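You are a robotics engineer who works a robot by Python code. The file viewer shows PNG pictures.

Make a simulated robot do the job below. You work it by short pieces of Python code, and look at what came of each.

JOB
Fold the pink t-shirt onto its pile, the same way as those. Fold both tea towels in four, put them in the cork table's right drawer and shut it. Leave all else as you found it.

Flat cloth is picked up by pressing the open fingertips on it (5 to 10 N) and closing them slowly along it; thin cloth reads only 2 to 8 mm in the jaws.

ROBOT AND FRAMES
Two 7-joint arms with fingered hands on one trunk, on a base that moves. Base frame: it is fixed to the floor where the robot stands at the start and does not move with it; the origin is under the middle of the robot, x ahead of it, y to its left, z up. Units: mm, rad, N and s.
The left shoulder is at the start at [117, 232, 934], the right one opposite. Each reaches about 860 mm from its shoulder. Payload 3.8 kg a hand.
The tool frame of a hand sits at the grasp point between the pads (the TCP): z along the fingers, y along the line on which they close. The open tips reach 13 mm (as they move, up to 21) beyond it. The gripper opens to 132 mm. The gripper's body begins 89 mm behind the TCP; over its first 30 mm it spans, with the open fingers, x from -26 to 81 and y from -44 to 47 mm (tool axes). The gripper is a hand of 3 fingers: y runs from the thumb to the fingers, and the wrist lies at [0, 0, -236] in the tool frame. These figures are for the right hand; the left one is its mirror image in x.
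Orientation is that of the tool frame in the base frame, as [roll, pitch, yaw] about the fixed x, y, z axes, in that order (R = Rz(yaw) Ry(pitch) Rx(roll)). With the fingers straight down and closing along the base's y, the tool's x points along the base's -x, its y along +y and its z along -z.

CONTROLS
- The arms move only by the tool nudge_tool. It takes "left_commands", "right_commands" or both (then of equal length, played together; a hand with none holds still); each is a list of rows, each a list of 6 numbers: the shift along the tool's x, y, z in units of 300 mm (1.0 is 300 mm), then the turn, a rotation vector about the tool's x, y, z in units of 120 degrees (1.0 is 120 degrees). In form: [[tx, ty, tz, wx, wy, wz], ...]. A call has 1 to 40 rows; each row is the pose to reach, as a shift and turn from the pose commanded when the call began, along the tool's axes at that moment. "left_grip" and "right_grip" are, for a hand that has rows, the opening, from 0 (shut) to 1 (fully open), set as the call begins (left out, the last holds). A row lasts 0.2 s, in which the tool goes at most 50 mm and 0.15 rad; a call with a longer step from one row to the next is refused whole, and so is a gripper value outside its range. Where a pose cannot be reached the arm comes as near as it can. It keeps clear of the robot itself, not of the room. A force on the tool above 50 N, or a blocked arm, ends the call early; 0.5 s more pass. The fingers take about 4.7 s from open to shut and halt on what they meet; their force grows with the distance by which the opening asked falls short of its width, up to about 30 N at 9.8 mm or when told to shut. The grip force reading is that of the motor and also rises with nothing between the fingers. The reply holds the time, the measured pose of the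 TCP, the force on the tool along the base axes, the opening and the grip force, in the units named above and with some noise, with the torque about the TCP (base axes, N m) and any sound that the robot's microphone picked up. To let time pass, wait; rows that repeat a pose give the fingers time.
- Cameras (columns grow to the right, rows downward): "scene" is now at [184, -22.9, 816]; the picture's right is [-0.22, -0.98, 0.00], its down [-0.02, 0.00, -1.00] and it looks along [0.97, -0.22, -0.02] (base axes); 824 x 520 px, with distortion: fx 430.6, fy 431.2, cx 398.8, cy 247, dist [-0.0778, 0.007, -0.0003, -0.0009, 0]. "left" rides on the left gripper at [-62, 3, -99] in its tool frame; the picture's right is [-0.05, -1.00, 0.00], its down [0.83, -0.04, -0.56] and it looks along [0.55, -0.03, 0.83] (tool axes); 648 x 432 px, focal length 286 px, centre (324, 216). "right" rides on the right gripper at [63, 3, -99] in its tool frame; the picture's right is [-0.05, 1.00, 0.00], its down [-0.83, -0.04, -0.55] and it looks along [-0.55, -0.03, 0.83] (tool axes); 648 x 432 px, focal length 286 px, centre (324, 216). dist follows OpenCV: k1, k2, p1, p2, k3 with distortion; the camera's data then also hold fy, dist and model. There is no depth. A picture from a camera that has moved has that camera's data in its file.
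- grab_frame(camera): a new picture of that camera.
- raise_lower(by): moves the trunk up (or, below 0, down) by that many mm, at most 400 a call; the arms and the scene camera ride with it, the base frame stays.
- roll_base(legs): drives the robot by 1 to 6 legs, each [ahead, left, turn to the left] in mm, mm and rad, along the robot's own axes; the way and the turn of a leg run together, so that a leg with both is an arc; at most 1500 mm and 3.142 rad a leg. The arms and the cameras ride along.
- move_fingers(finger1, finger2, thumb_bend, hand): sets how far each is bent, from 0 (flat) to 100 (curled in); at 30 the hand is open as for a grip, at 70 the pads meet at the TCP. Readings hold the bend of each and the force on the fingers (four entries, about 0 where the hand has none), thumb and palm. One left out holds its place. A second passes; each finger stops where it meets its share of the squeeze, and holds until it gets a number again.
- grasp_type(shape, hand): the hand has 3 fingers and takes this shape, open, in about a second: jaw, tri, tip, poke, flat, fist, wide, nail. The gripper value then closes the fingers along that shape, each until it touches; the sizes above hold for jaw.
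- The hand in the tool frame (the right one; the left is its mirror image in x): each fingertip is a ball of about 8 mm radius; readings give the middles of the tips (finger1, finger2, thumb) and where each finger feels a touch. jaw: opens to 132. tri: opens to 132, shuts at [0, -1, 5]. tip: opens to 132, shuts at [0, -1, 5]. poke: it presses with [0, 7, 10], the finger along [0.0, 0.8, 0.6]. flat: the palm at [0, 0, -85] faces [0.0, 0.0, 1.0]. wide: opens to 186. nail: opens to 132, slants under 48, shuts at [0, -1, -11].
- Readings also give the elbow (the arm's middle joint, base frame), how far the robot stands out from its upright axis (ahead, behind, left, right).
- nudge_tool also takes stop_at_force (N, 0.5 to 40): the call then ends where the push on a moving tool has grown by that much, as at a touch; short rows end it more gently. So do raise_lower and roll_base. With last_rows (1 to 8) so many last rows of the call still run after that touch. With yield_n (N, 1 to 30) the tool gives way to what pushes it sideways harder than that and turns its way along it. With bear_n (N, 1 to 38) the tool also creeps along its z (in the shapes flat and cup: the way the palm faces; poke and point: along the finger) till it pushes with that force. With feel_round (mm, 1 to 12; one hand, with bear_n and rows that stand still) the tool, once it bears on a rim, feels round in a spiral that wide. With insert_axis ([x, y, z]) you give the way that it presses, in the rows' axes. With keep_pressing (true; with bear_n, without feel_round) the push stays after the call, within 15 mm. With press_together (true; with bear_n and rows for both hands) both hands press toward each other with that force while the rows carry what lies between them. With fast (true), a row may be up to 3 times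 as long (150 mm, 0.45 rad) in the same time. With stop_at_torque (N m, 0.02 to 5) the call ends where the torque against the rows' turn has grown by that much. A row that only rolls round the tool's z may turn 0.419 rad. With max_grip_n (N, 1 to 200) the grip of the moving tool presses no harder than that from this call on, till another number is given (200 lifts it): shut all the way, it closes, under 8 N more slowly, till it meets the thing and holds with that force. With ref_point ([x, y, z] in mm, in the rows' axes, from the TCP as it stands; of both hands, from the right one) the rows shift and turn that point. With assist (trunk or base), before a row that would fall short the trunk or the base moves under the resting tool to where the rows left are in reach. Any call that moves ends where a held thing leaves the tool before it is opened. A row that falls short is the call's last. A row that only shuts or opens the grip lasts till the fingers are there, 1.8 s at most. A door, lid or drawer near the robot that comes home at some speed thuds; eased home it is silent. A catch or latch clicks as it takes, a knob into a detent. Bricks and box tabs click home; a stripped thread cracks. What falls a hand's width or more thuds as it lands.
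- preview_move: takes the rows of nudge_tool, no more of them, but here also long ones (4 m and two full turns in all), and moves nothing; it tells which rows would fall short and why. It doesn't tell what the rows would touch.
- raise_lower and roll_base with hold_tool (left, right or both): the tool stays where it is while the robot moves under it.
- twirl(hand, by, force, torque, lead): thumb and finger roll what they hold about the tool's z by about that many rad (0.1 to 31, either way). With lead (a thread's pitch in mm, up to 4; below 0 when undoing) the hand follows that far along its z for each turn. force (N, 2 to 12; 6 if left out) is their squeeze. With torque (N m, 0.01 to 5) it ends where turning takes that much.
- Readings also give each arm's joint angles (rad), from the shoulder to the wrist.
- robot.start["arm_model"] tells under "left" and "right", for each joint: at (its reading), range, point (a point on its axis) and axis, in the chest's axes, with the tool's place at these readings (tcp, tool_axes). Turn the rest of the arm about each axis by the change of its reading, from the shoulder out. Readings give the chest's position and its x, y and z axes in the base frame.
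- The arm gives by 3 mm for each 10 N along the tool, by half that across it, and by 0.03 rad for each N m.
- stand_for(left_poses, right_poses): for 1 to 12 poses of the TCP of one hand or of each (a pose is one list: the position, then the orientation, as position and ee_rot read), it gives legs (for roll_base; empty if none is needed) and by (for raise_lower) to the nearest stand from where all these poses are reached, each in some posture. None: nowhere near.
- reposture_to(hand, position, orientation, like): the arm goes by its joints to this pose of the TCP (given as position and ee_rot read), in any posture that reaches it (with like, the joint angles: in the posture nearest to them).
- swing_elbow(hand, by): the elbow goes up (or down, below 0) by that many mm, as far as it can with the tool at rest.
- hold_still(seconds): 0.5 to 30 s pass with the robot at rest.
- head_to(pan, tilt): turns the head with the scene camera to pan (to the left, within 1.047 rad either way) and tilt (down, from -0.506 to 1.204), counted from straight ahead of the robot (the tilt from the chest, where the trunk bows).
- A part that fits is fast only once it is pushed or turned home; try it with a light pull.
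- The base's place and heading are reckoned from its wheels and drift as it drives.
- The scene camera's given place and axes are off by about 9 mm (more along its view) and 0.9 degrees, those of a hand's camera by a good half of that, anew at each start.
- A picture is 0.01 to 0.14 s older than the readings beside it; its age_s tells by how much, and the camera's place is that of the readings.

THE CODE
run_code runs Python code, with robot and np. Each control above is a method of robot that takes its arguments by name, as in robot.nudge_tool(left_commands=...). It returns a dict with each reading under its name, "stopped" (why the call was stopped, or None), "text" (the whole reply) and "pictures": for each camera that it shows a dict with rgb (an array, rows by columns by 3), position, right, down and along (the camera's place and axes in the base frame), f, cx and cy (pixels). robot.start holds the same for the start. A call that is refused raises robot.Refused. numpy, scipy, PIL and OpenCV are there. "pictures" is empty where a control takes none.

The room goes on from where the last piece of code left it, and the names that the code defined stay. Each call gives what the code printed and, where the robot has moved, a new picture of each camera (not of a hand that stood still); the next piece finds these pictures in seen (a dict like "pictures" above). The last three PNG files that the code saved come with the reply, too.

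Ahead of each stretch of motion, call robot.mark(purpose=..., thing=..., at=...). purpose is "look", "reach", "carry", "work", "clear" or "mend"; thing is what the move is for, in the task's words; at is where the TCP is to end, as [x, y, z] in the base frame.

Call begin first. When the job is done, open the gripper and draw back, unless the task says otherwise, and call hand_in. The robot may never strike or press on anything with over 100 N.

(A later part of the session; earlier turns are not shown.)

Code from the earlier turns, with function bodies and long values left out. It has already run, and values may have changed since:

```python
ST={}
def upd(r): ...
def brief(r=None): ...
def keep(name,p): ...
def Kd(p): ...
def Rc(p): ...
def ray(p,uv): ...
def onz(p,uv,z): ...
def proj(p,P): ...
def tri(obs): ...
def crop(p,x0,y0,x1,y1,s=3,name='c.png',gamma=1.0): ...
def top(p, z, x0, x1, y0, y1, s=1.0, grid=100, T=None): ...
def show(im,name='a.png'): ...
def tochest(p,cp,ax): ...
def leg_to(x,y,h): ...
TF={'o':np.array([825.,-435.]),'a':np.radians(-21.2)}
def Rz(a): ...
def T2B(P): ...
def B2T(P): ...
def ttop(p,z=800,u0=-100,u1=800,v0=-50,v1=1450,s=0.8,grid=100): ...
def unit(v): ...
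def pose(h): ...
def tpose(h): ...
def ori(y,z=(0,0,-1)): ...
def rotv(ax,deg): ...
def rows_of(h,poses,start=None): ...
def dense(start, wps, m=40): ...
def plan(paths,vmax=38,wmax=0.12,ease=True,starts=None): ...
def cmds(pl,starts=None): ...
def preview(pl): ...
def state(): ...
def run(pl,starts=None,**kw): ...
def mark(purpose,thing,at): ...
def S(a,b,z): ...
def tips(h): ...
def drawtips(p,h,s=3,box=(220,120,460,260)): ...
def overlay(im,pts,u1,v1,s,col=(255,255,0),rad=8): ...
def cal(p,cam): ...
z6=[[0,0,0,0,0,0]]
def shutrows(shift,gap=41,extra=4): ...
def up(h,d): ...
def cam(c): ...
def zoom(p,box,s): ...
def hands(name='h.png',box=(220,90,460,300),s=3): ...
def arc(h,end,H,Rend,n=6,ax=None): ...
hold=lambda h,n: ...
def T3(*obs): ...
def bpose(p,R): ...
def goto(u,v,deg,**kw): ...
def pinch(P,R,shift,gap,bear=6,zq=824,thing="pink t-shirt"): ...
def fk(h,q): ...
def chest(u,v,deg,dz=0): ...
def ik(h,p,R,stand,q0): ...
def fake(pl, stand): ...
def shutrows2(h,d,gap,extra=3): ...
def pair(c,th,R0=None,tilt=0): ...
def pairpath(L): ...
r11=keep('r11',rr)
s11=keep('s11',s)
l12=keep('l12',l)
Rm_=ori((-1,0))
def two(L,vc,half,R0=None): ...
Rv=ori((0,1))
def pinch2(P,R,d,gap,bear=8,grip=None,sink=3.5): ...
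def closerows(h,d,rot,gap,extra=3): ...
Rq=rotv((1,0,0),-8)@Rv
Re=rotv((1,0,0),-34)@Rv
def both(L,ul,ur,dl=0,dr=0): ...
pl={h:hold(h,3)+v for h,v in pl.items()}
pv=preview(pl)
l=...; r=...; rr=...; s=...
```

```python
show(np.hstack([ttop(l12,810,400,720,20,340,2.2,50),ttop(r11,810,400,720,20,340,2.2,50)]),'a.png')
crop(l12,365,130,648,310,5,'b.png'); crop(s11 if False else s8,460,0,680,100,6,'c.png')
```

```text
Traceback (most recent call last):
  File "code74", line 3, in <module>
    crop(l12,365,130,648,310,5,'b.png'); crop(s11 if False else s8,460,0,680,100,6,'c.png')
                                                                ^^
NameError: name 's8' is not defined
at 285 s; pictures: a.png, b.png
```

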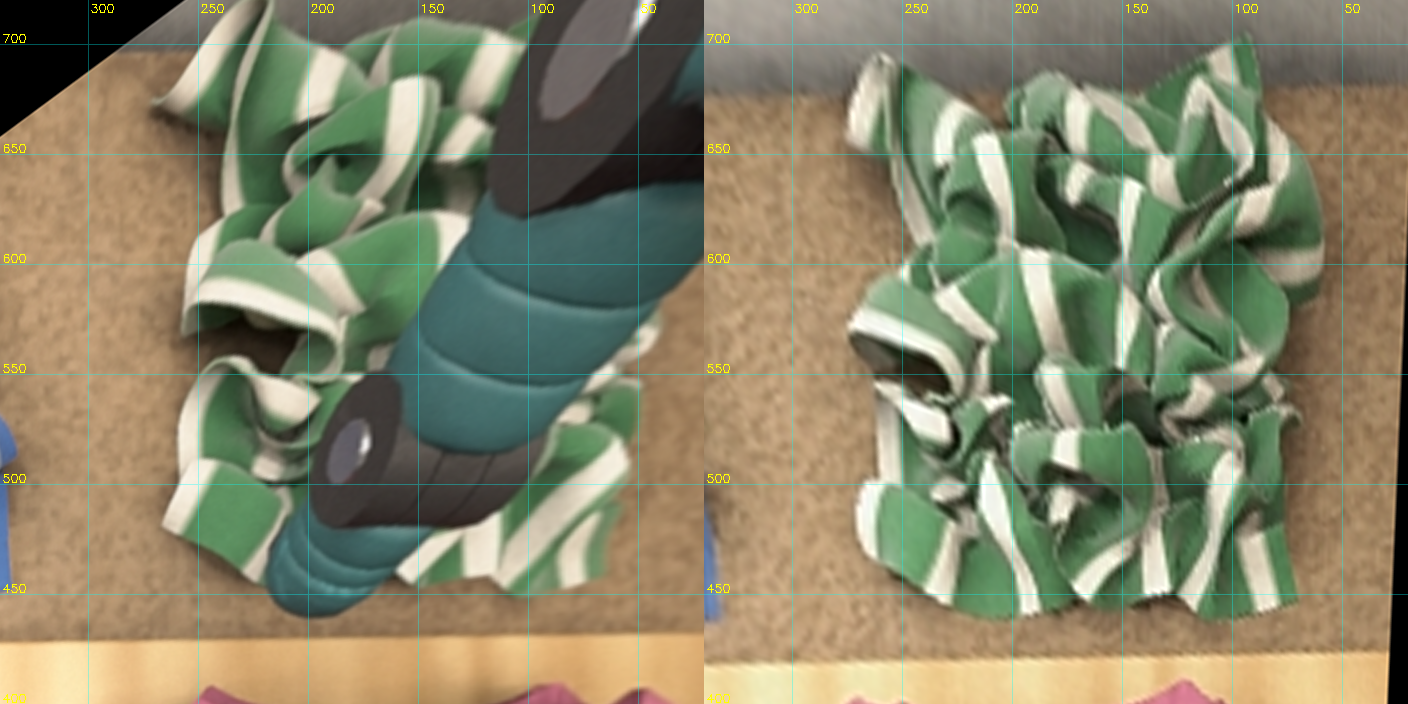

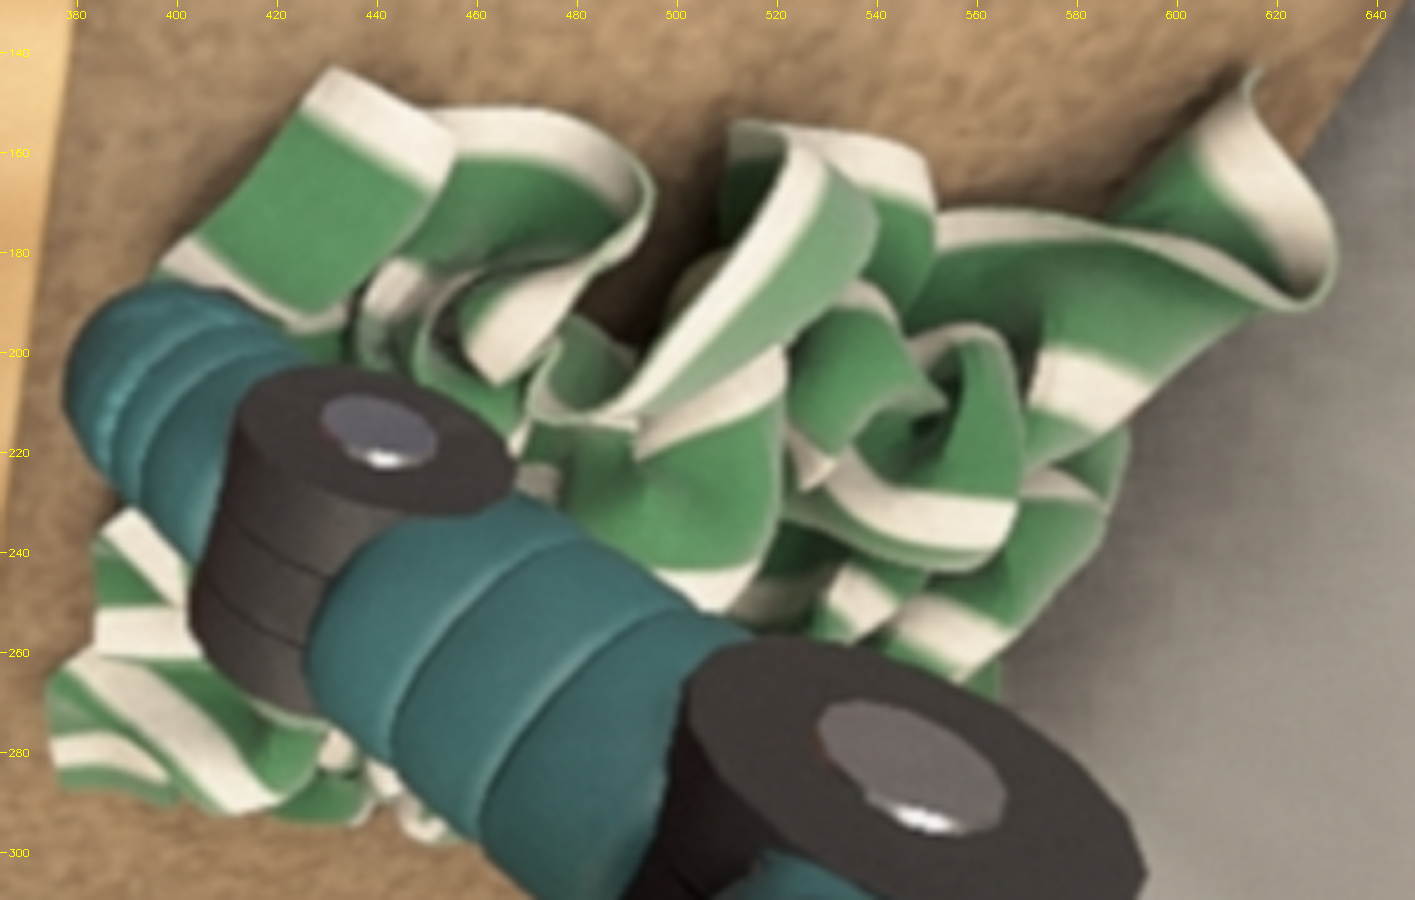

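```python
def rob(p,R=None):
    x,y,a=ST['robot x, y, heading']; b=B2T([x,y,0]); Q=Rz(a-TF['a']); return b+Q@np.array(p,float),Q@(Rm_ if R is None else R)
mark("reach","green tea towel",[482,245,816])
pl=plan({'left':[rob((450,60,1000),ori((-0.5,0.85))),rob((585,82,1025))],'right':[rob((540,-150,1000),ori((-0.5,0.85))),rob((585,-88,1025))]},vmax=36,wmax=0.12)
pv=preview(pl)
if 'every row' in pv['text']:
    r=run(pl,left_grip=0.22,right_grip=0.22)
    g=T2B([-300,168,0]); lg=leg_to(g[0],g[1],TF['a']); print(lg)
    r=upd(robot.roll_base(legs=[lg])); print(r['stopped']); upd(robot.head_to(pan=0,tilt=0.8)); state()
    s=cam('scene'); l=cam('left'); rr=cam('right')
    show(np.hstack([ttop(x,803,-100,720,-50,450,0.9,50) for x in (l,s,rr)]),'a.png')
```

```text
every row is in reach
left fingertips at the last pose, as now bent (base frame): [[1541.0, 720.0, 1021.0], [1541.0, 696.0, 1021.0], [1590.0, 708.0, 1021.0]]
right fingertips at the last pose, as now bent (base frame): [[1540.0, 526.0, 1021.0], [1541.0, 550.0, 1020.0], [1584.0, 537.0, 1022.0]]
left joints allow a turn about the tool's z of: [3.665, -2.269]
right joints allow a turn about the tool's z of: [5.411, -0.524]
stops so far: 1
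[-211.87259437243134, -866.1870101422504, -0.35300980142279803]
None
t=299.1 stopped=None 
 left: [ 278.   233.3 1025.8] y=[-1.    0.02  0.  ] z=[-0.  0. -1.] F=[-0.5  0.   0.5] gap=29.4 gf=0.1 ff=[0.1, 0.0, 0.1, 0.1, 0.0, 0.1] q=[1.801, 0.536, -1.395, 0.902, -1.391, 1.6, 0.737] elb=[  41.  414. 1249.]
 right: [ 275.2   62.8 1025.8] y=[-1.    0.01 -0.  ] z=[ 0.  0. -1.] F=[ 0.2  0.1 -0.2] gap=26.9 gf=0.0 ff=[0.0, 0.0, 0.0, 0.0, 0.0, 0.1] q=[1.768, 0.571, -1.339, 0.946, 1.707, -1.614, -2.403] elb=[  34. -115. 1244.]
 base [-309.  162.] -0.9 chest [-324.  162. 1183.]
at 299 s; pictures: scene, right, left, a.png
```

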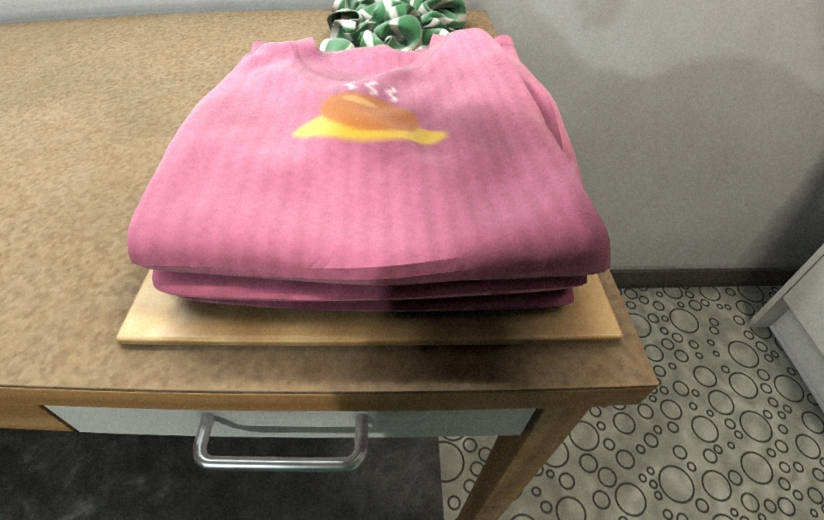

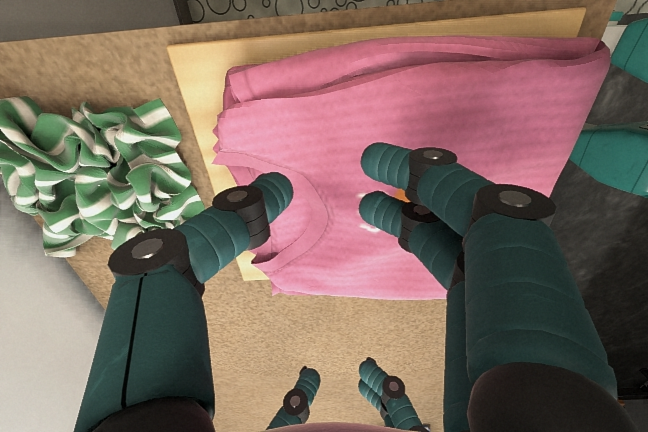

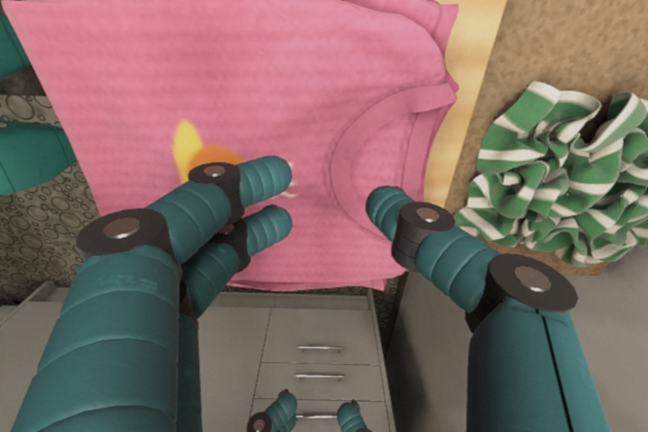

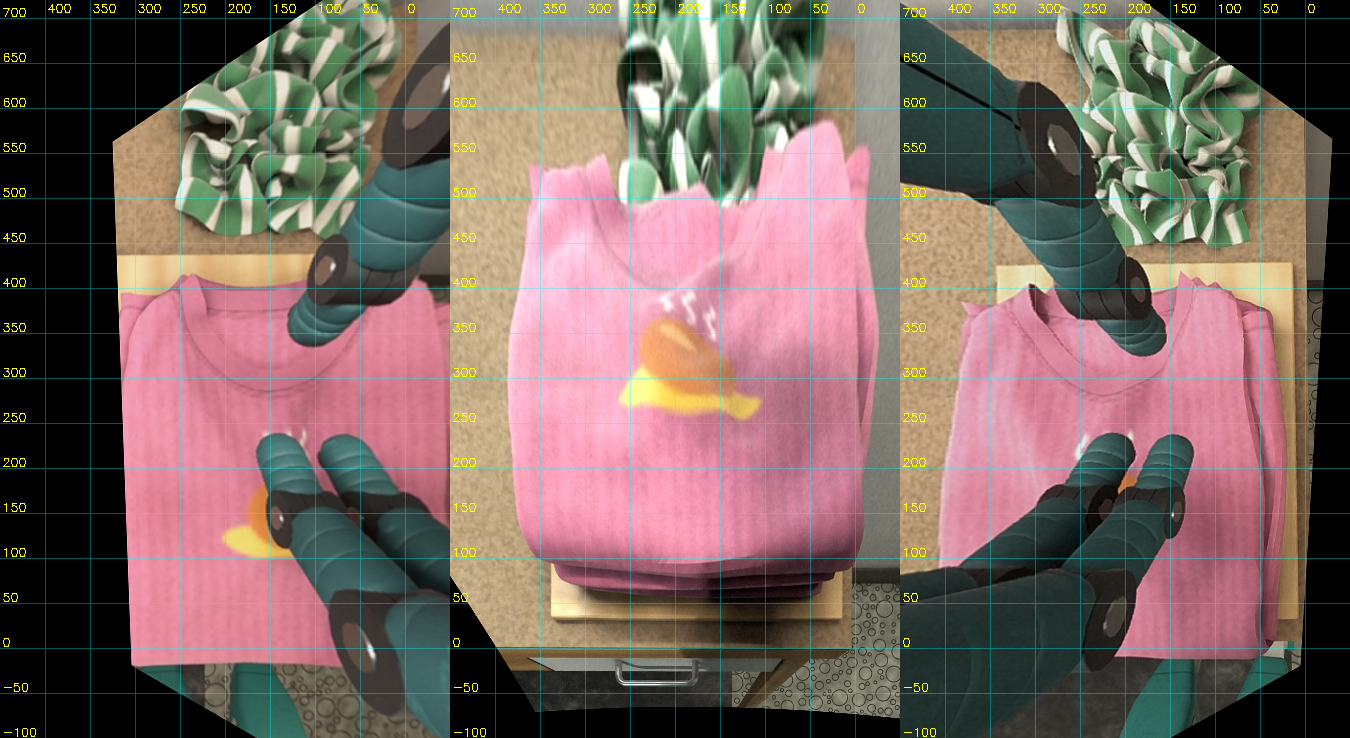

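```python
r=goto(-207,160,0); print(r['stopped']); state()
if not r['stopped']:
    upd(robot.head_to(pan=0,tilt=0.2))
    r=upd(robot.raise_lower(by=-100)); print(r['stopped'])
    pl=plan({'left':[(np.array([450,236,915.]),Rm_),(np.array([485,236,885.]),Rm_)],'right':[(np.array([440,78,915.]),Rm_),(np.array([462,80,885.]),Rm_)]},vmax=22)
    pv=preview(pl)
    if 'every row' in pv['text']:
        r=run(pl); state()
        s=cam('scene'); l=cam('left'); rr=cam('right'); tp=np.r_[B2T(tips('left')),B2T(tips('right'))]
        show(np.hstack([overlay(ttop(l,812,380,580,140,340,3,20),tp,580,340,3),overlay(ttop(rr,805,380,580,0,200,3,20),tp,580,200,3)]),'a.png')
```

```text
leg [ 1.0198e+02 -1.6500e+00  2.0000e-02]
stopped in leg 1: the robot was blocked (the scanner: something stands in the base's way); the commanded pose is now the measured one
t=303.3 stopped=stopped in leg 1: the robot was blocked (the scanner: something stands in the base's way); the commanded pose is now the measured one 
 left: [ 346.1  237.  1025.7] y=[-1.    0.01  0.  ] z=[-0.  0. -1.] F=[-0.4  0.   0.4] gap=29.4 gf=0.1 ff=[0.0, 0.0, 0.0, 0.0, 0.0, 0.0] q=[1.801, 0.536, -1.395, 0.902, -1.391, 1.6, 0.737] elb=[ 107.  415. 1249.]
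 right: [ 344.9   66.2 1025.8] y=[-1. -0. -0.] z=[ 0.    0.01 -1.  ] F=[-0.1 -0.1  0. ] gap=26.9 gf=0.0 ff=[0.0, 0.0, 0.0, 0.1, 0.0, 0.0] q=[1.768, 0.571, -1.339, 0.946, 1.707, -1.614, -2.403] elb=[ 105. -113. 1244.]
 base [-239.  160.] -0.2 chest [-255.  160. 1183.]
at 303 s; pictures: scene, right, left
```

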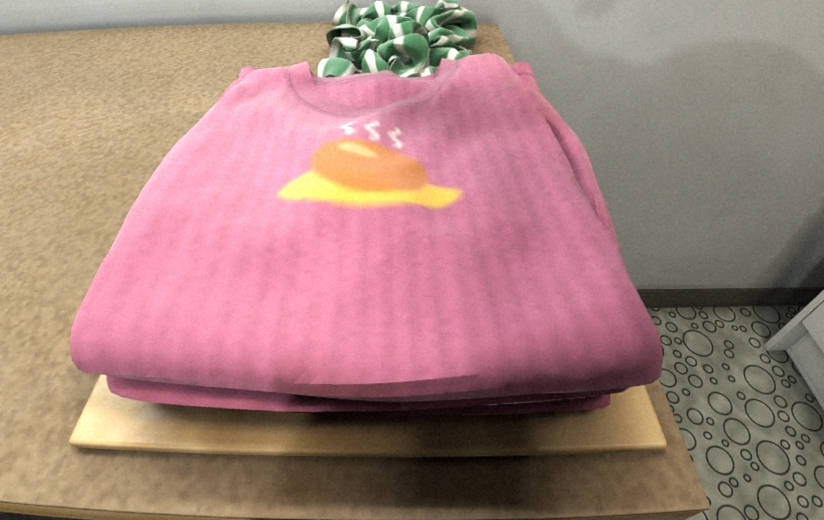

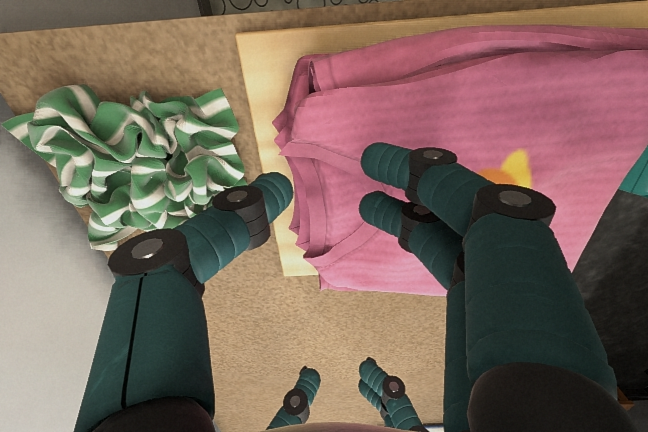

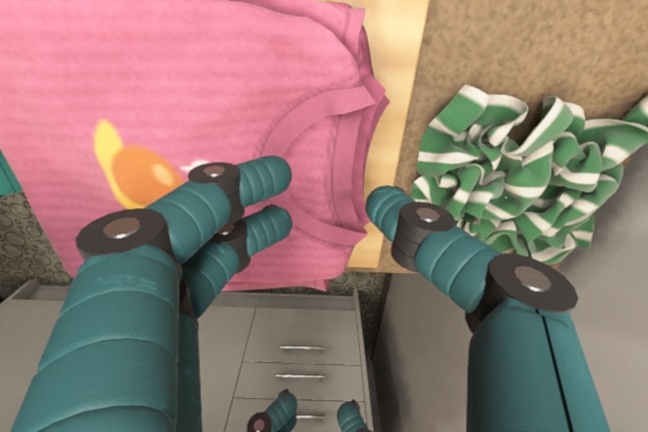

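```python
l=cam('left'); rr=cam('right'); s=cam('scene')
print(B2T(onz(l,[(465,84),(489,94),(430,124),(420,152)],808)).round(), B2T(onz(rr,[(221,88),(237,124)],804)).round())
upd(robot.head_to(pan=0,tilt=0.1))
pl=plan({'left':[(np.array([420,236,1030.]),rotv((0,1,0),-14)@Rm_)],'right':[(np.array([410,80,1030.]),rotv((0,1,0),-12)@Rm_)]},vmax=25); pv=preview(pl)
if 'every row' in pv['text']:
    run(pl); r=upd(robot.raise_lower(by=-125)); print(r['stopped']); state()
    RLg=rotv((0,1,0),-9)@Rm_; RRg=rotv((0,1,0),-1)@Rm_
    preview(plan({'left':[(np.array([488,236,885.]),RLg),(np.array([488,236,818.]),RLg)],'right':[(np.array([460,80,885.]),RRg),(np.array([462,80,813.]),RRg),(np.array([470,80,811.]),RRg)][1:]}))
```

```text
[[487. 256. 808.]
 [514. 248. 808.]
 [461. 215. 808.]
 [458. 183. 808.]] [[455.  60. 804.]
 [446.  98. 804.]]
every row is in reach
left fingertips at the last pose, as now bent (base frame): [[1286.0, -348.0, 1020.0], [1278.0, -370.0, 1020.0], [1324.0, -376.0, 1032.0]]
right fingertips at the last pose, as now bent (base frame): [[1212.0, -512.0, 1020.0], [1222.0, -490.0, 1020.0], [1258.0, -518.0, 1030.0]]
left joints allow a turn about the tool's z of: [3.665, -2.269]
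right joints allow a turn about the tool's z of: [5.411, -0.524]
stops so far: 2
None
t=308.4 stopped=None 
 left: [420.1 235.8 907.7] y=[-0.97  0.   -0.24] z=[ 0.24  0.   -0.97] F=[-0.2 -0.3  0.3] gap=29.2 gf=0.0 ff=[0.0, 0.0, 0.0, 0.0, 0.0, 0.0] q=[2.089, 0.766, -1.251, 1.248, -1.686, 1.546, 0.944] elb=[ 169.  460. 1100.]
 right: [410.1  80.1 907.5] y=[-0.98 -0.   -0.21] z=[ 0.21  0.   -0.98] F=[ 0.   0.4 -0.5] gap=26.9 gf=0.0 ff=[0.1, 0.1, 0.0, 0.1, 0.1, 0.0] q=[1.892, 0.653, -0.84, 1.246, 1.173, -1.801, -2.258] elb=[ 172. -130. 1040.]
 base [-239.  160.] -0.2 chest [-193.  159. 1054.]
right hand would fall short: row 5, 6, 7, 8 (row 5: the arm is stretched; short by 4.0 mm and 0.017 rad; the last pose is in reach with the trunk moved by -50.0 mm; with assist the robot looks for a place from which the rows are in reach)
left fingertips at the last pose, as now bent (base frame): [[1349.0, -372.0, 807.0], [1341.0, -395.0, 807.0], [1388.0, -400.0, 816.0]]
right fingertips at the last pose, as now bent (base frame): [[1266.0, -534.0, 803.0], [1276.0, -512.0, 802.0], [1314.0, -540.0, 804.0]]
at 308 s; pictures: scene, right, left
```

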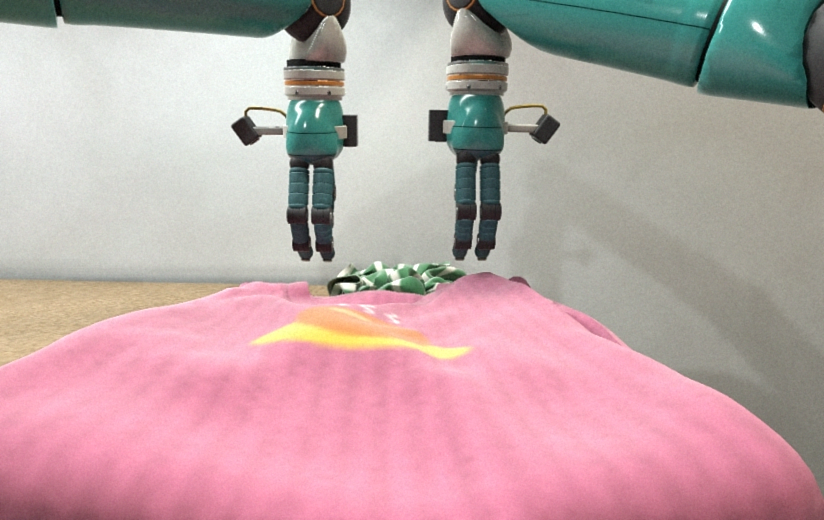

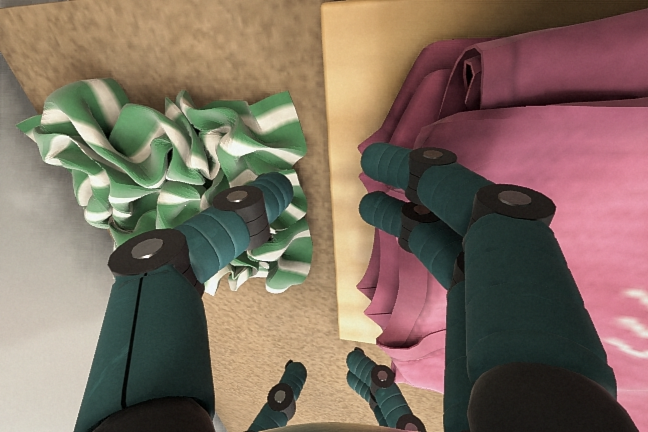

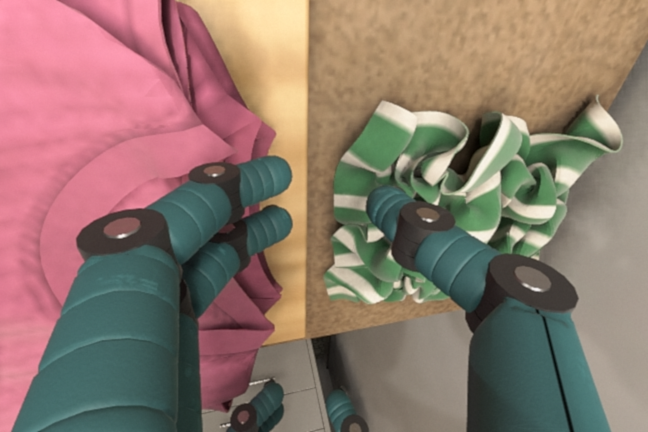

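```python
l2_=cam('left'); r2_=cam('right')
print('L corner',T3((l2_,(382,101)),(l,(465,84))),'ridge',T3((l2_,(416,118)),(l,(489,94))),'edge stripe2',T3((l2_,(342,160)),(l,(430,124))),'R corner',T3((r2_,(287,91)),(rr,(221,88))))
RRg=rotv((0,1,0),-3)@Rm_; RLg=rotv((0,1,0),-8)@Rm_
pl=plan({'left':[(np.array([475,236,890.]),RLg),(np.array([486,236,858.]),RLg)],'right':[(np.array([455,78,890.]),RRg),(np.array([463,78,858.]),RRg)]},vmax=18)
pv=preview(pl)
if 'every row' in pv['text']:
    r=run(pl); state()
    s=cam('scene'); l=cam('left'); rr=cam('right'); tp=np.r_[B2T(tips('left')),B2T(tips('right'))]
    show(np.hstack([overlay(ttop(l,818,400,560,160,320,4,20),tp,560,320,4),overlay(ttop(rr,804,400,560,0,160,4,20),tp,560,160,4)]),'a.png')
```

```text
L corner (array([483.4, 256.8, 811.8]), [1.4, 1.4]) ridge (array([499.2, 251.4, 833. ]), [1.7, 1.7]) edge stripe2 (array([454.5, 219.2, 822.5]), [1.2, 1.2]) R corner (array([455.6,  59.5, 806.4]), [1.8, 1.8])
every row is in reach
left fingertips at the last pose, as now bent (base frame): [[1347.0, -371.0, 848.0], [1339.0, -394.0, 848.0], [1386.0, -399.0, 855.0]]
right fingertips at the last pose, as now bent (base frame): [[1259.0, -533.0, 849.0], [1269.0, -511.0, 848.0], [1307.0, -539.0, 852.0]]
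left joints allow a turn about the tool's z of: [3.491, -2.443]
right joints allow a turn about the tool's z of: [5.76, -0.349]
stops so far: 2
t=310.6 stopped=None 
 left: [486.4 236.5 855.5] y=[-0.99  0.   -0.14] z=[ 0.14 -0.   -0.99] F=[-0.6  0.2  0.5] gap=29.2 gf=0.0 ff=[0.0, 0.0, 0.0, 0.0, 0.0, 0.0] q=[2.101, 0.408, -1.272, 0.429, -1.655, 1.492, 0.478] elb=[ 175.  348. 1075.]
 right: [463.5  76.9 855.3] y=[-1.   -0.   -0.06] z=[ 0.06 -0.   -1.  ] F=[ 0.1  0.1 -0.2] gap=26.9 gf=0.0 ff=[0.0, 0.0, 0.1, 0.0, 0.1, 0.0] q=[2.028, 0.386, -0.895, 0.468, 1.157, -1.667, -2.67] elb=[ 174.  -33. 1059.]
 base [-239.  160.] -0.2 chest [-193.  159. 1054.]
at 311 s; pictures: scene, right, left, a.png
```

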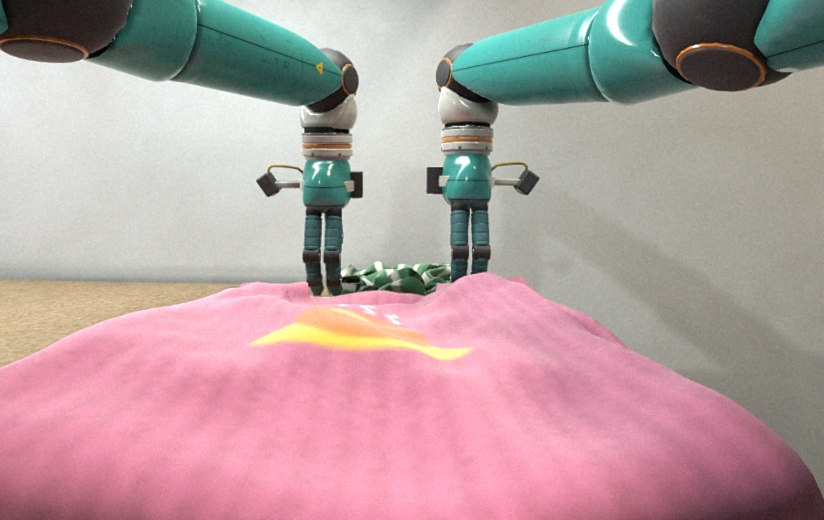

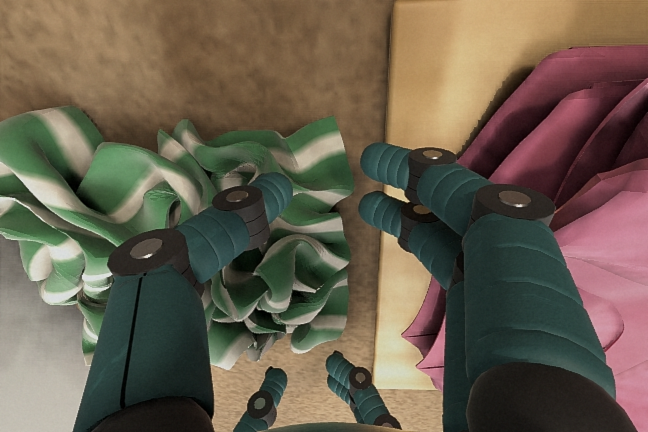

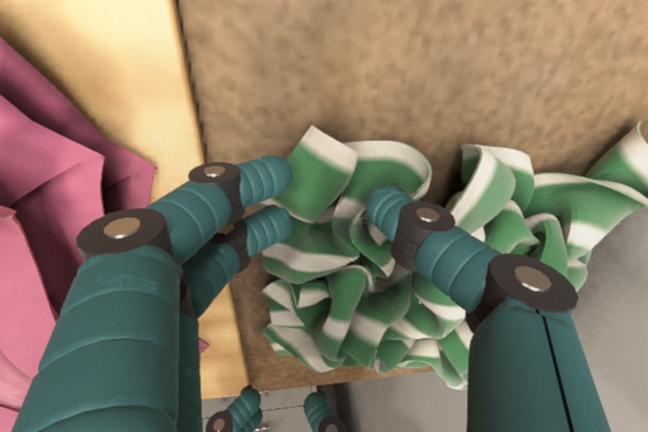

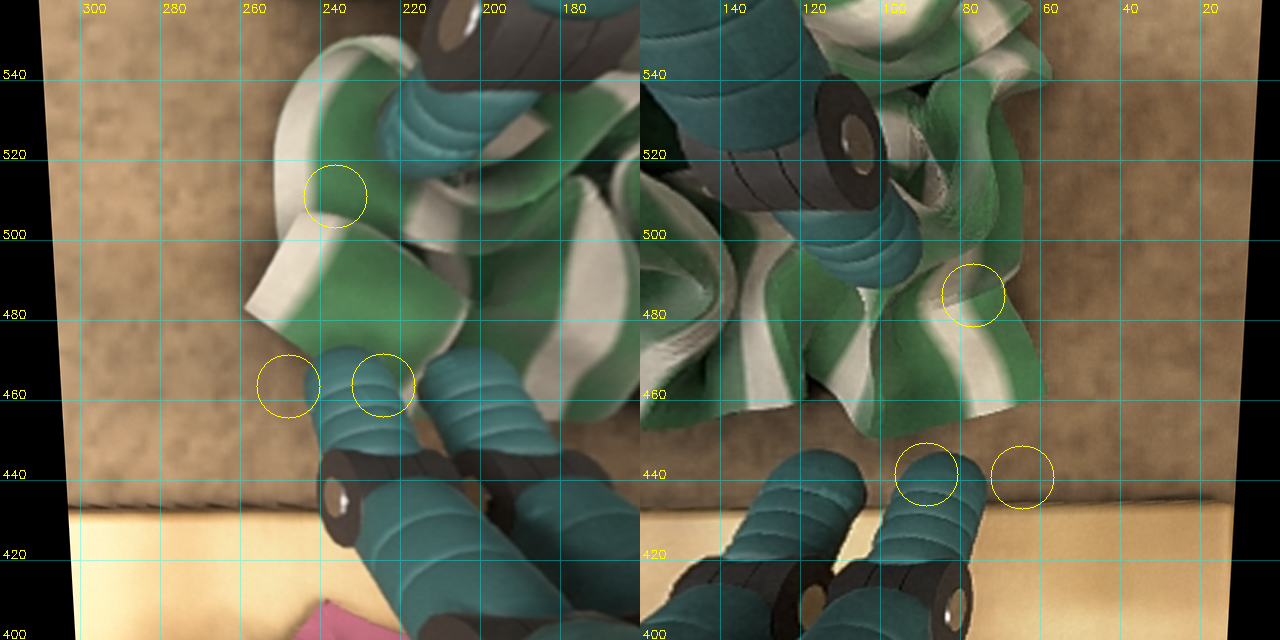

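```python
n_=unit((0.79,-0.61,0)); RLg=rotv(np.cross((0,0,1),n_),-18)@ori(-n_); RRg=rotv((0,1,0),-4)@Rm_
print(RLg[:,2])
pl=plan({'left':[(np.array([474,244,848.]),RLg),(np.array([479,241,829.]),RLg)],'right':[(np.array([467,77,840.]),RRg),(np.array([467,77,821.]),RRg)]},vmax=12,wmax=0.1)
pv=preview(pl)
if 'every row' in pv['text']:
    run(pl,left_grip=0.16)
    upd(robot.nudge_tool(left_commands=z6*6,right_commands=z6*6,bear_n=5)); state(); hands('a.png')
    r=upd(robot.nudge_tool(left_commands=closerows('left',(2,-1,-2),(0,0,0),27),right_commands=closerows('right',(0,0,-2.5),(0,0,0),27),left_grip=0,right_grip=0,bear_n=5)); state()
    mark("work","green tea towel",[300,400,1100])
    r=run(plan({'left':[up('left',(-3,2,42))],'right':[up('right',(-3,0,42))]},vmax=12)); state(); hands()
```

```text
[ 0.24458859 -0.18885954 -0.95105652]
every row is in reach
left fingertips at the last pose, as now bent (base frame): [[1358.0, -360.0, 818.0], [1337.0, -373.0, 818.0], [1371.0, -404.0, 833.0]]
right fingertips at the last pose, as now bent (base frame): [[1263.0, -535.0, 815.0], [1272.0, -513.0, 814.0], [1310.0, -540.0, 818.0]]
left joints allow a turn about the tool's z of: [2.967, -2.967]
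right joints allow a turn about the tool's z of: [5.76, -0.349]
stops so far: 2
t=315.2 stopped=None 
 left: [479.5 239.6 824.3] y=[-0.76  0.58 -0.31] z=[ 0.24 -0.19 -0.95] F=[-1.7  1.5  5.1] gap=21.4 gf=0.0 ff=[2.6, 1.3, 0.0, 0.1, 0.0, 0.0] q=[1.93, 0.688, -1.215, 0.949, -1.644, 1.274, 0.031] elb=[ 173.  449. 1045.]
 right: [466.7  77.3 815.7] y=[-1.    0.01 -0.07] z=[ 0.07 -0.   -1.  ] F=[-0.9  0.1  4.5] gap=31.1 gf=0.1 ff=[3.6, 0.4, 0.0, 0.1, 0.0, 0.0] q=[1.976, 0.356, -0.897, 0.431, 1.133, -1.59, -2.679] elb=[ 174.  -29. 1040.]
 base [-239.  160.] -0.2 chest [-194.  160. 1054.]
t=318.5 stopped=None 
 left: [482.  238.1 820. ] y=[-0.75  0.58 -0.31] z=[ 0.24 -0.19 -0.95] F=[-2.4  0.8  4.2] gap=0.0 gf=30.5 ff=[1.7, 0.0, 0.1, 0.1, 0.0, 0.1] q=[1.929, 0.674, -1.216, 0.927, -1.644, 1.265, 0.019] elb=[ 174.  446. 1043.]
 right: [466.8  77.6 813.4] y=[-1.    0.01 -0.07] z=[ 0.07 -0.   -1.  ] F=[ 0.7 -0.7  5. ] gap=8.5 gf=29.8 ff=[0.1, 0.0, 0.0, 0.0, 0.1, 0.1] q=[1.969, 0.36, -0.895, 0.447, 1.131, -1.587, -2.672] elb=[ 173.  -31. 1037.]
 base [-239.  160.] -0.2 chest [-194.  159. 1054.]
left joints allow a turn about the tool's z of: [2.967, -2.967]
right joints allow a turn about the tool's z of: [5.76, -0.349]
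stops so far: 2
t=320.2 stopped=None 
 left: [479.6 239.1 860. ] y=[-0.76  0.58 -0.31] z=[ 0.24 -0.19 -0.95] F=[-0.3 -0.   0.2] gap=0.0 gf=30.5 ff=[0.0, 0.0, 0.1, 0.0, 0.1, 0.0] q=[1.983, 0.702, -1.199, 0.951, -1.621, 1.332, 0.031] elb=[ 173.  449. 1064.]
 right: [464.1  77.9 852.8] y=[-1.    0.01 -0.07] z=[ 0.07 -0.   -1.  ] F=[-0.  -0.2 -0.2] gap=8.3 gf=30.1 ff=[0.0, 0.1, 0.1, 0.0, 0.1, 0.0] q=[2.012, 0.391, -0.876, 0.497, 1.134, -1.665, -2.648] elb=[ 174.  -37. 1055.]
 base [-239.  160.] -0.2 chest [-193.  160. 1054.]
at 320 s; pictures: scene, right, left, a.png, h.png
```

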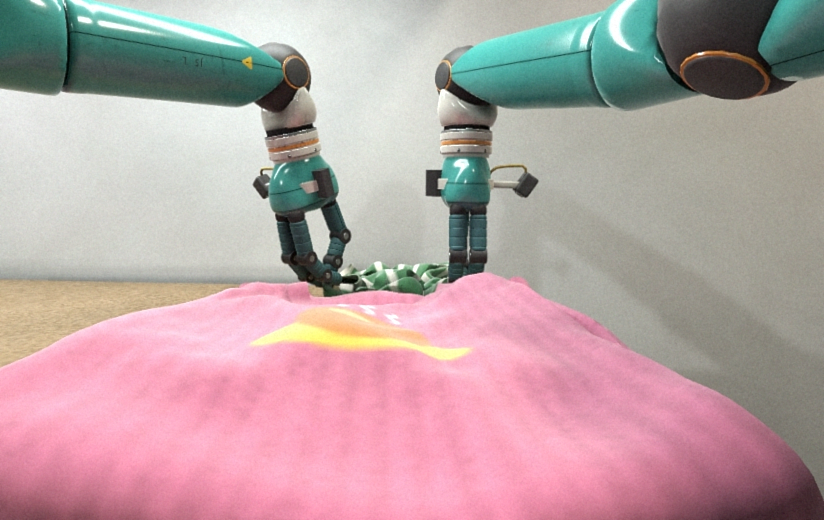

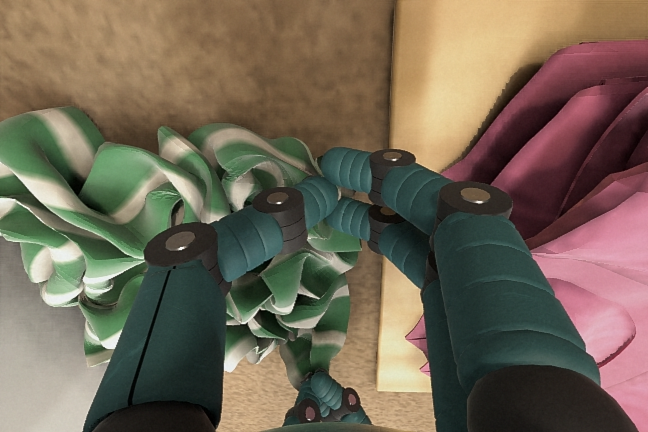

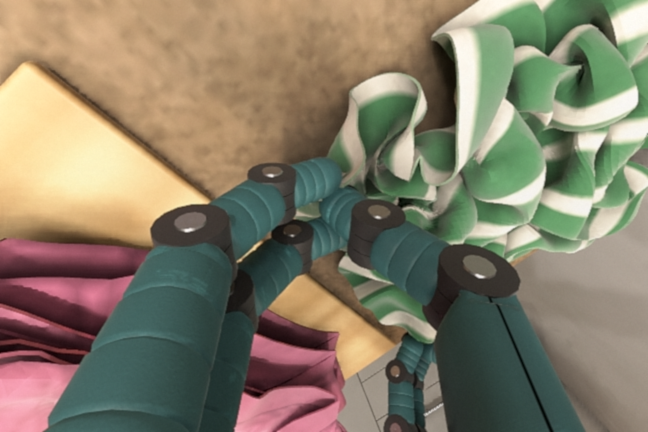

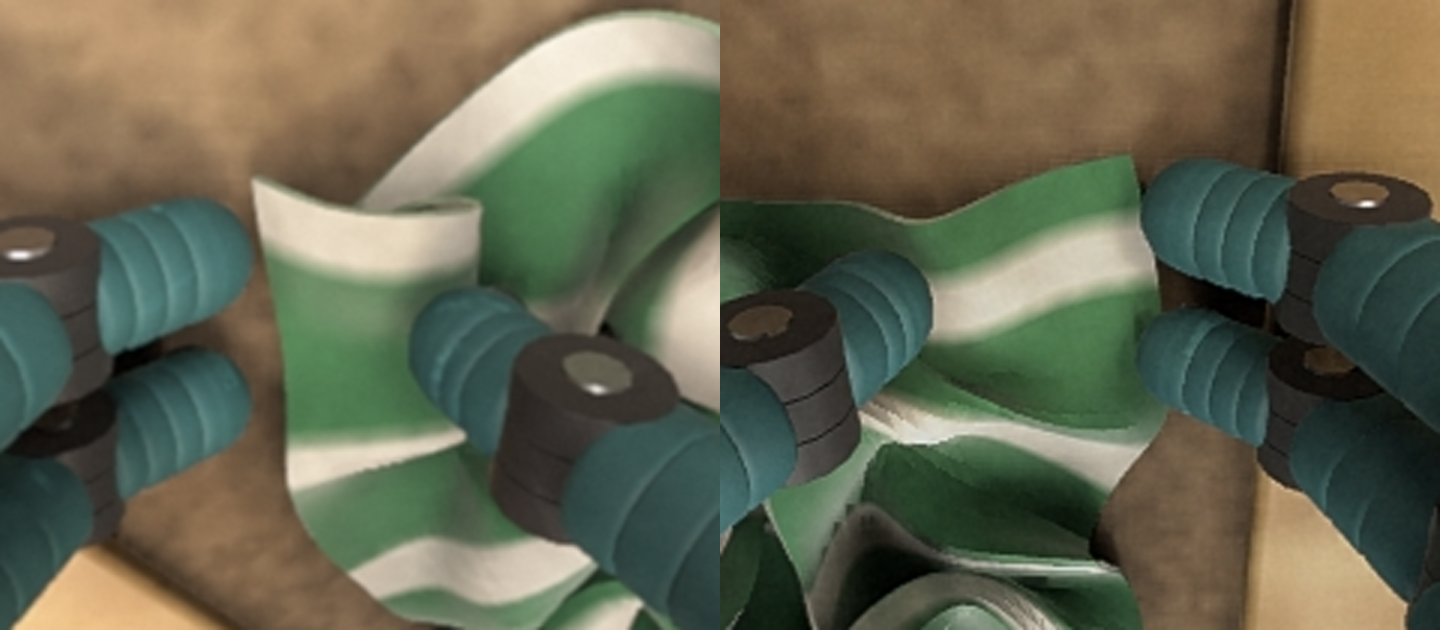

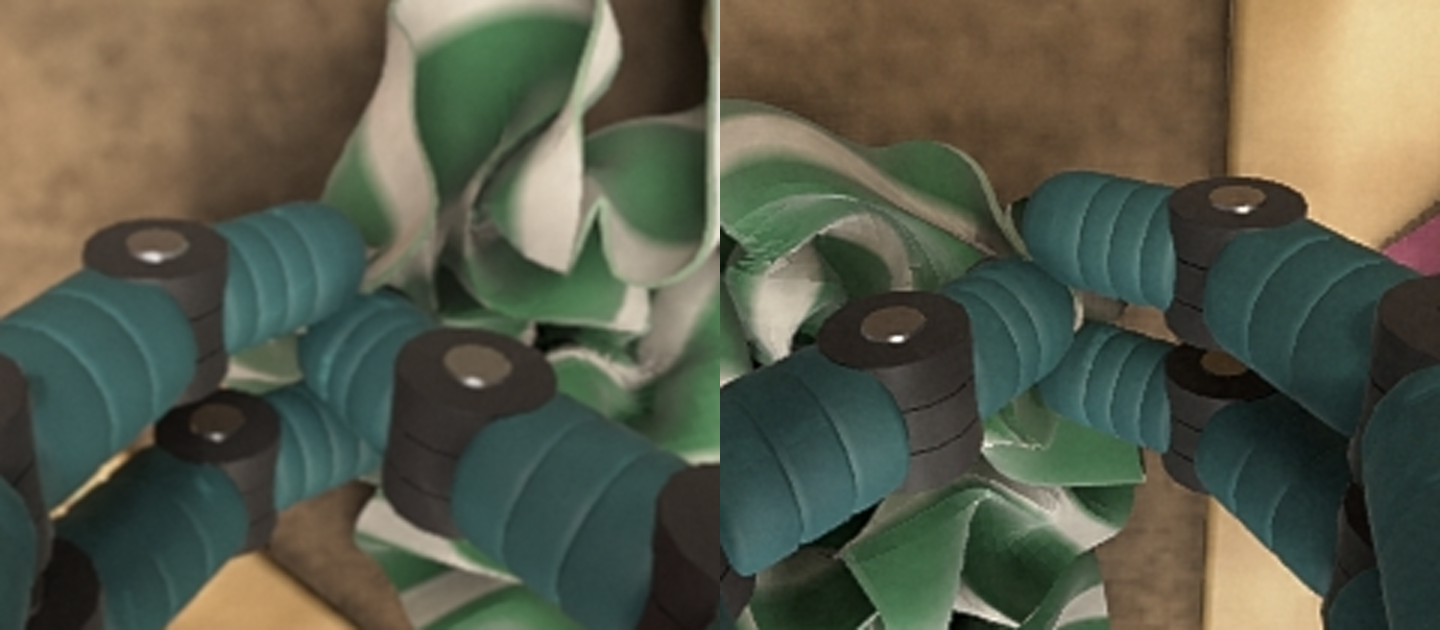

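```python
Rk=rotv((0,1,0),-36)@Rm_
pl=plan({'left':[(np.array([474,262,940.]),rotv((0,1,0),-22)@ori((-0.95,0.3))),(np.array([465,290,1040.]),Rk)],'right':[(np.array([464,76,940.]),rotv((0,1,0),-18)@Rm_),(np.array([465,70,1040.]),Rk)]},vmax=20,wmax=0.09)
pv=preview(pl)
if 'every row' in pv['text']:
    r=run(pl)
    if not r['stopped']: r=upd(robot.raise_lower(by=125)); print(r['stopped'])
    upd(robot.head_to(pan=0,tilt=0.25)); state()
```

```text
every row is in reach
left fingertips at the last pose, as now bent (base frame): [[1368.0, -322.0, 1034.0], [1364.0, -346.0, 1040.0], [1369.0, -335.0, 1040.0]]
right fingertips at the last pose, as now bent (base frame): [[1276.0, -549.0, 1033.0], [1284.0, -526.0, 1033.0], [1286.0, -540.0, 1042.0]]
left joints allow a turn about the tool's z of: [3.84, -2.094]
right joints allow a turn about the tool's z of: [6.283, -0.698]
stops so far: 2
None
t=326.8 stopped=None 
 left: [ 465.9  290.1 1164. ] y=[-0.81  0.   -0.59] z=[ 0.59 -0.   -0.81] F=[-0.4  0.1  0.3] gap=0.0 gf=30.5 ff=[0.0, 0.0, 0.0, 0.0, 0.0, 0.0] q=[1.819, 0.691, -1.155, 1.014, -1.894, 1.361, 0.728] elb=[  96.  462. 1275.]
 right: [ 465.2   69.  1163.3] y=[-0.81 -0.   -0.59] z=[ 0.59  0.   -0.81] F=[-0.1 -0.  -0.4] gap=6.2 gf=29.5 ff=[0.1, 0.1, 0.1, 0.0, 0.1, 0.0] q=[1.724, 0.503, -0.815, 0.937, 0.934, -1.508, -2.466] elb=[ 107.  -99. 1239.]
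 base [-239.  160.] -0.2 chest [-256.  160. 1182.]
at 327 s; pictures: scene, right, left
```

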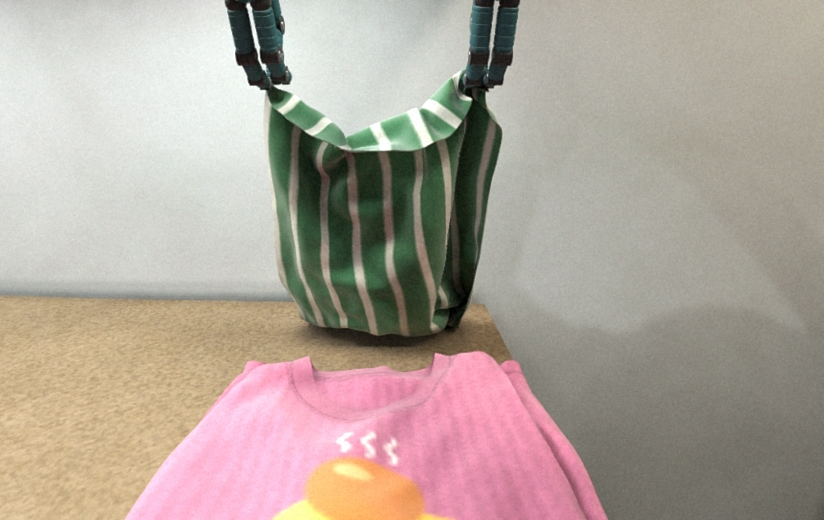

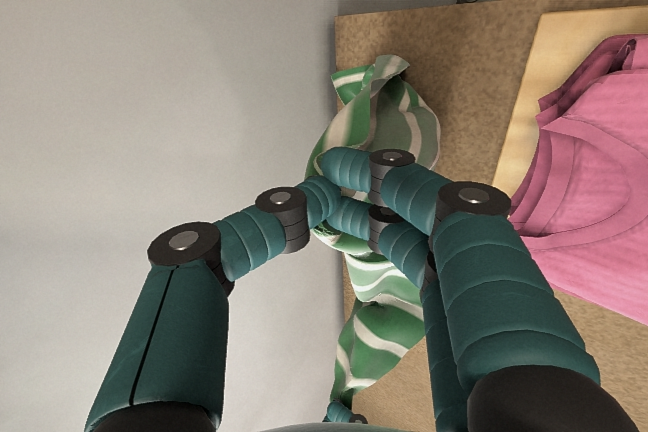

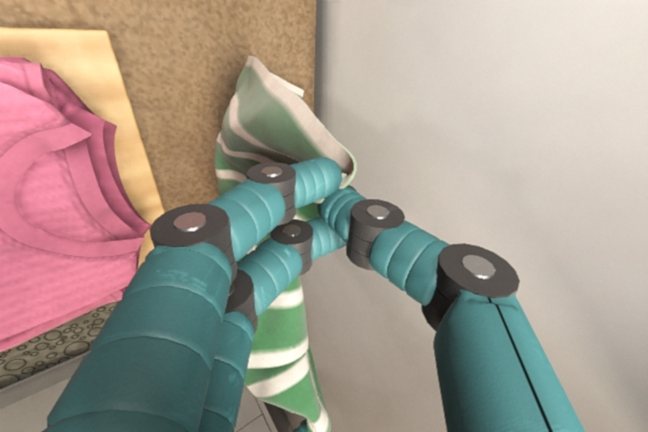

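```python
crop(cam('scene'),230,50,530,350,3,'a.png')
mark("carry","green tea towel",[400,760,1164])
r=upd(robot.roll_base(legs=[[0,300,0],[-61,170,0.003]])); print(r['stopped']); state()
```

```text
None
t=332.9 stopped=None 
 left: [ 405.4  759.8 1164.5] y=[-0.81  0.   -0.59] z=[ 0.59  0.   -0.81] F=[-0.2 -0.1  0.1] gap=0.0 gf=29.8 ff=[0.0, 0.1, 0.1, 0.0, 0.0, 0.0] q=[1.82, 0.691, -1.155, 1.012, -1.895, 1.363, 0.726] elb=[  35.  931. 1276.]
 right: [ 404.5  538.9 1164. ] y=[-0.81 -0.   -0.59] z=[ 0.59  0.   -0.81] F=[-0.2  0.2 -0.3] gap=6.2 gf=30.3 ff=[0.0, 0.1, 0.0, 0.1, 0.0, 0.0] q=[1.726, 0.504, -0.815, 0.939, 0.934, -1.51, -2.464] elb=[  46.  371. 1239.]
 base [-294.  631.] -0.1 chest [-316.  629. 1182.]
at 333 s; pictures: scene, right, left, a.png
```

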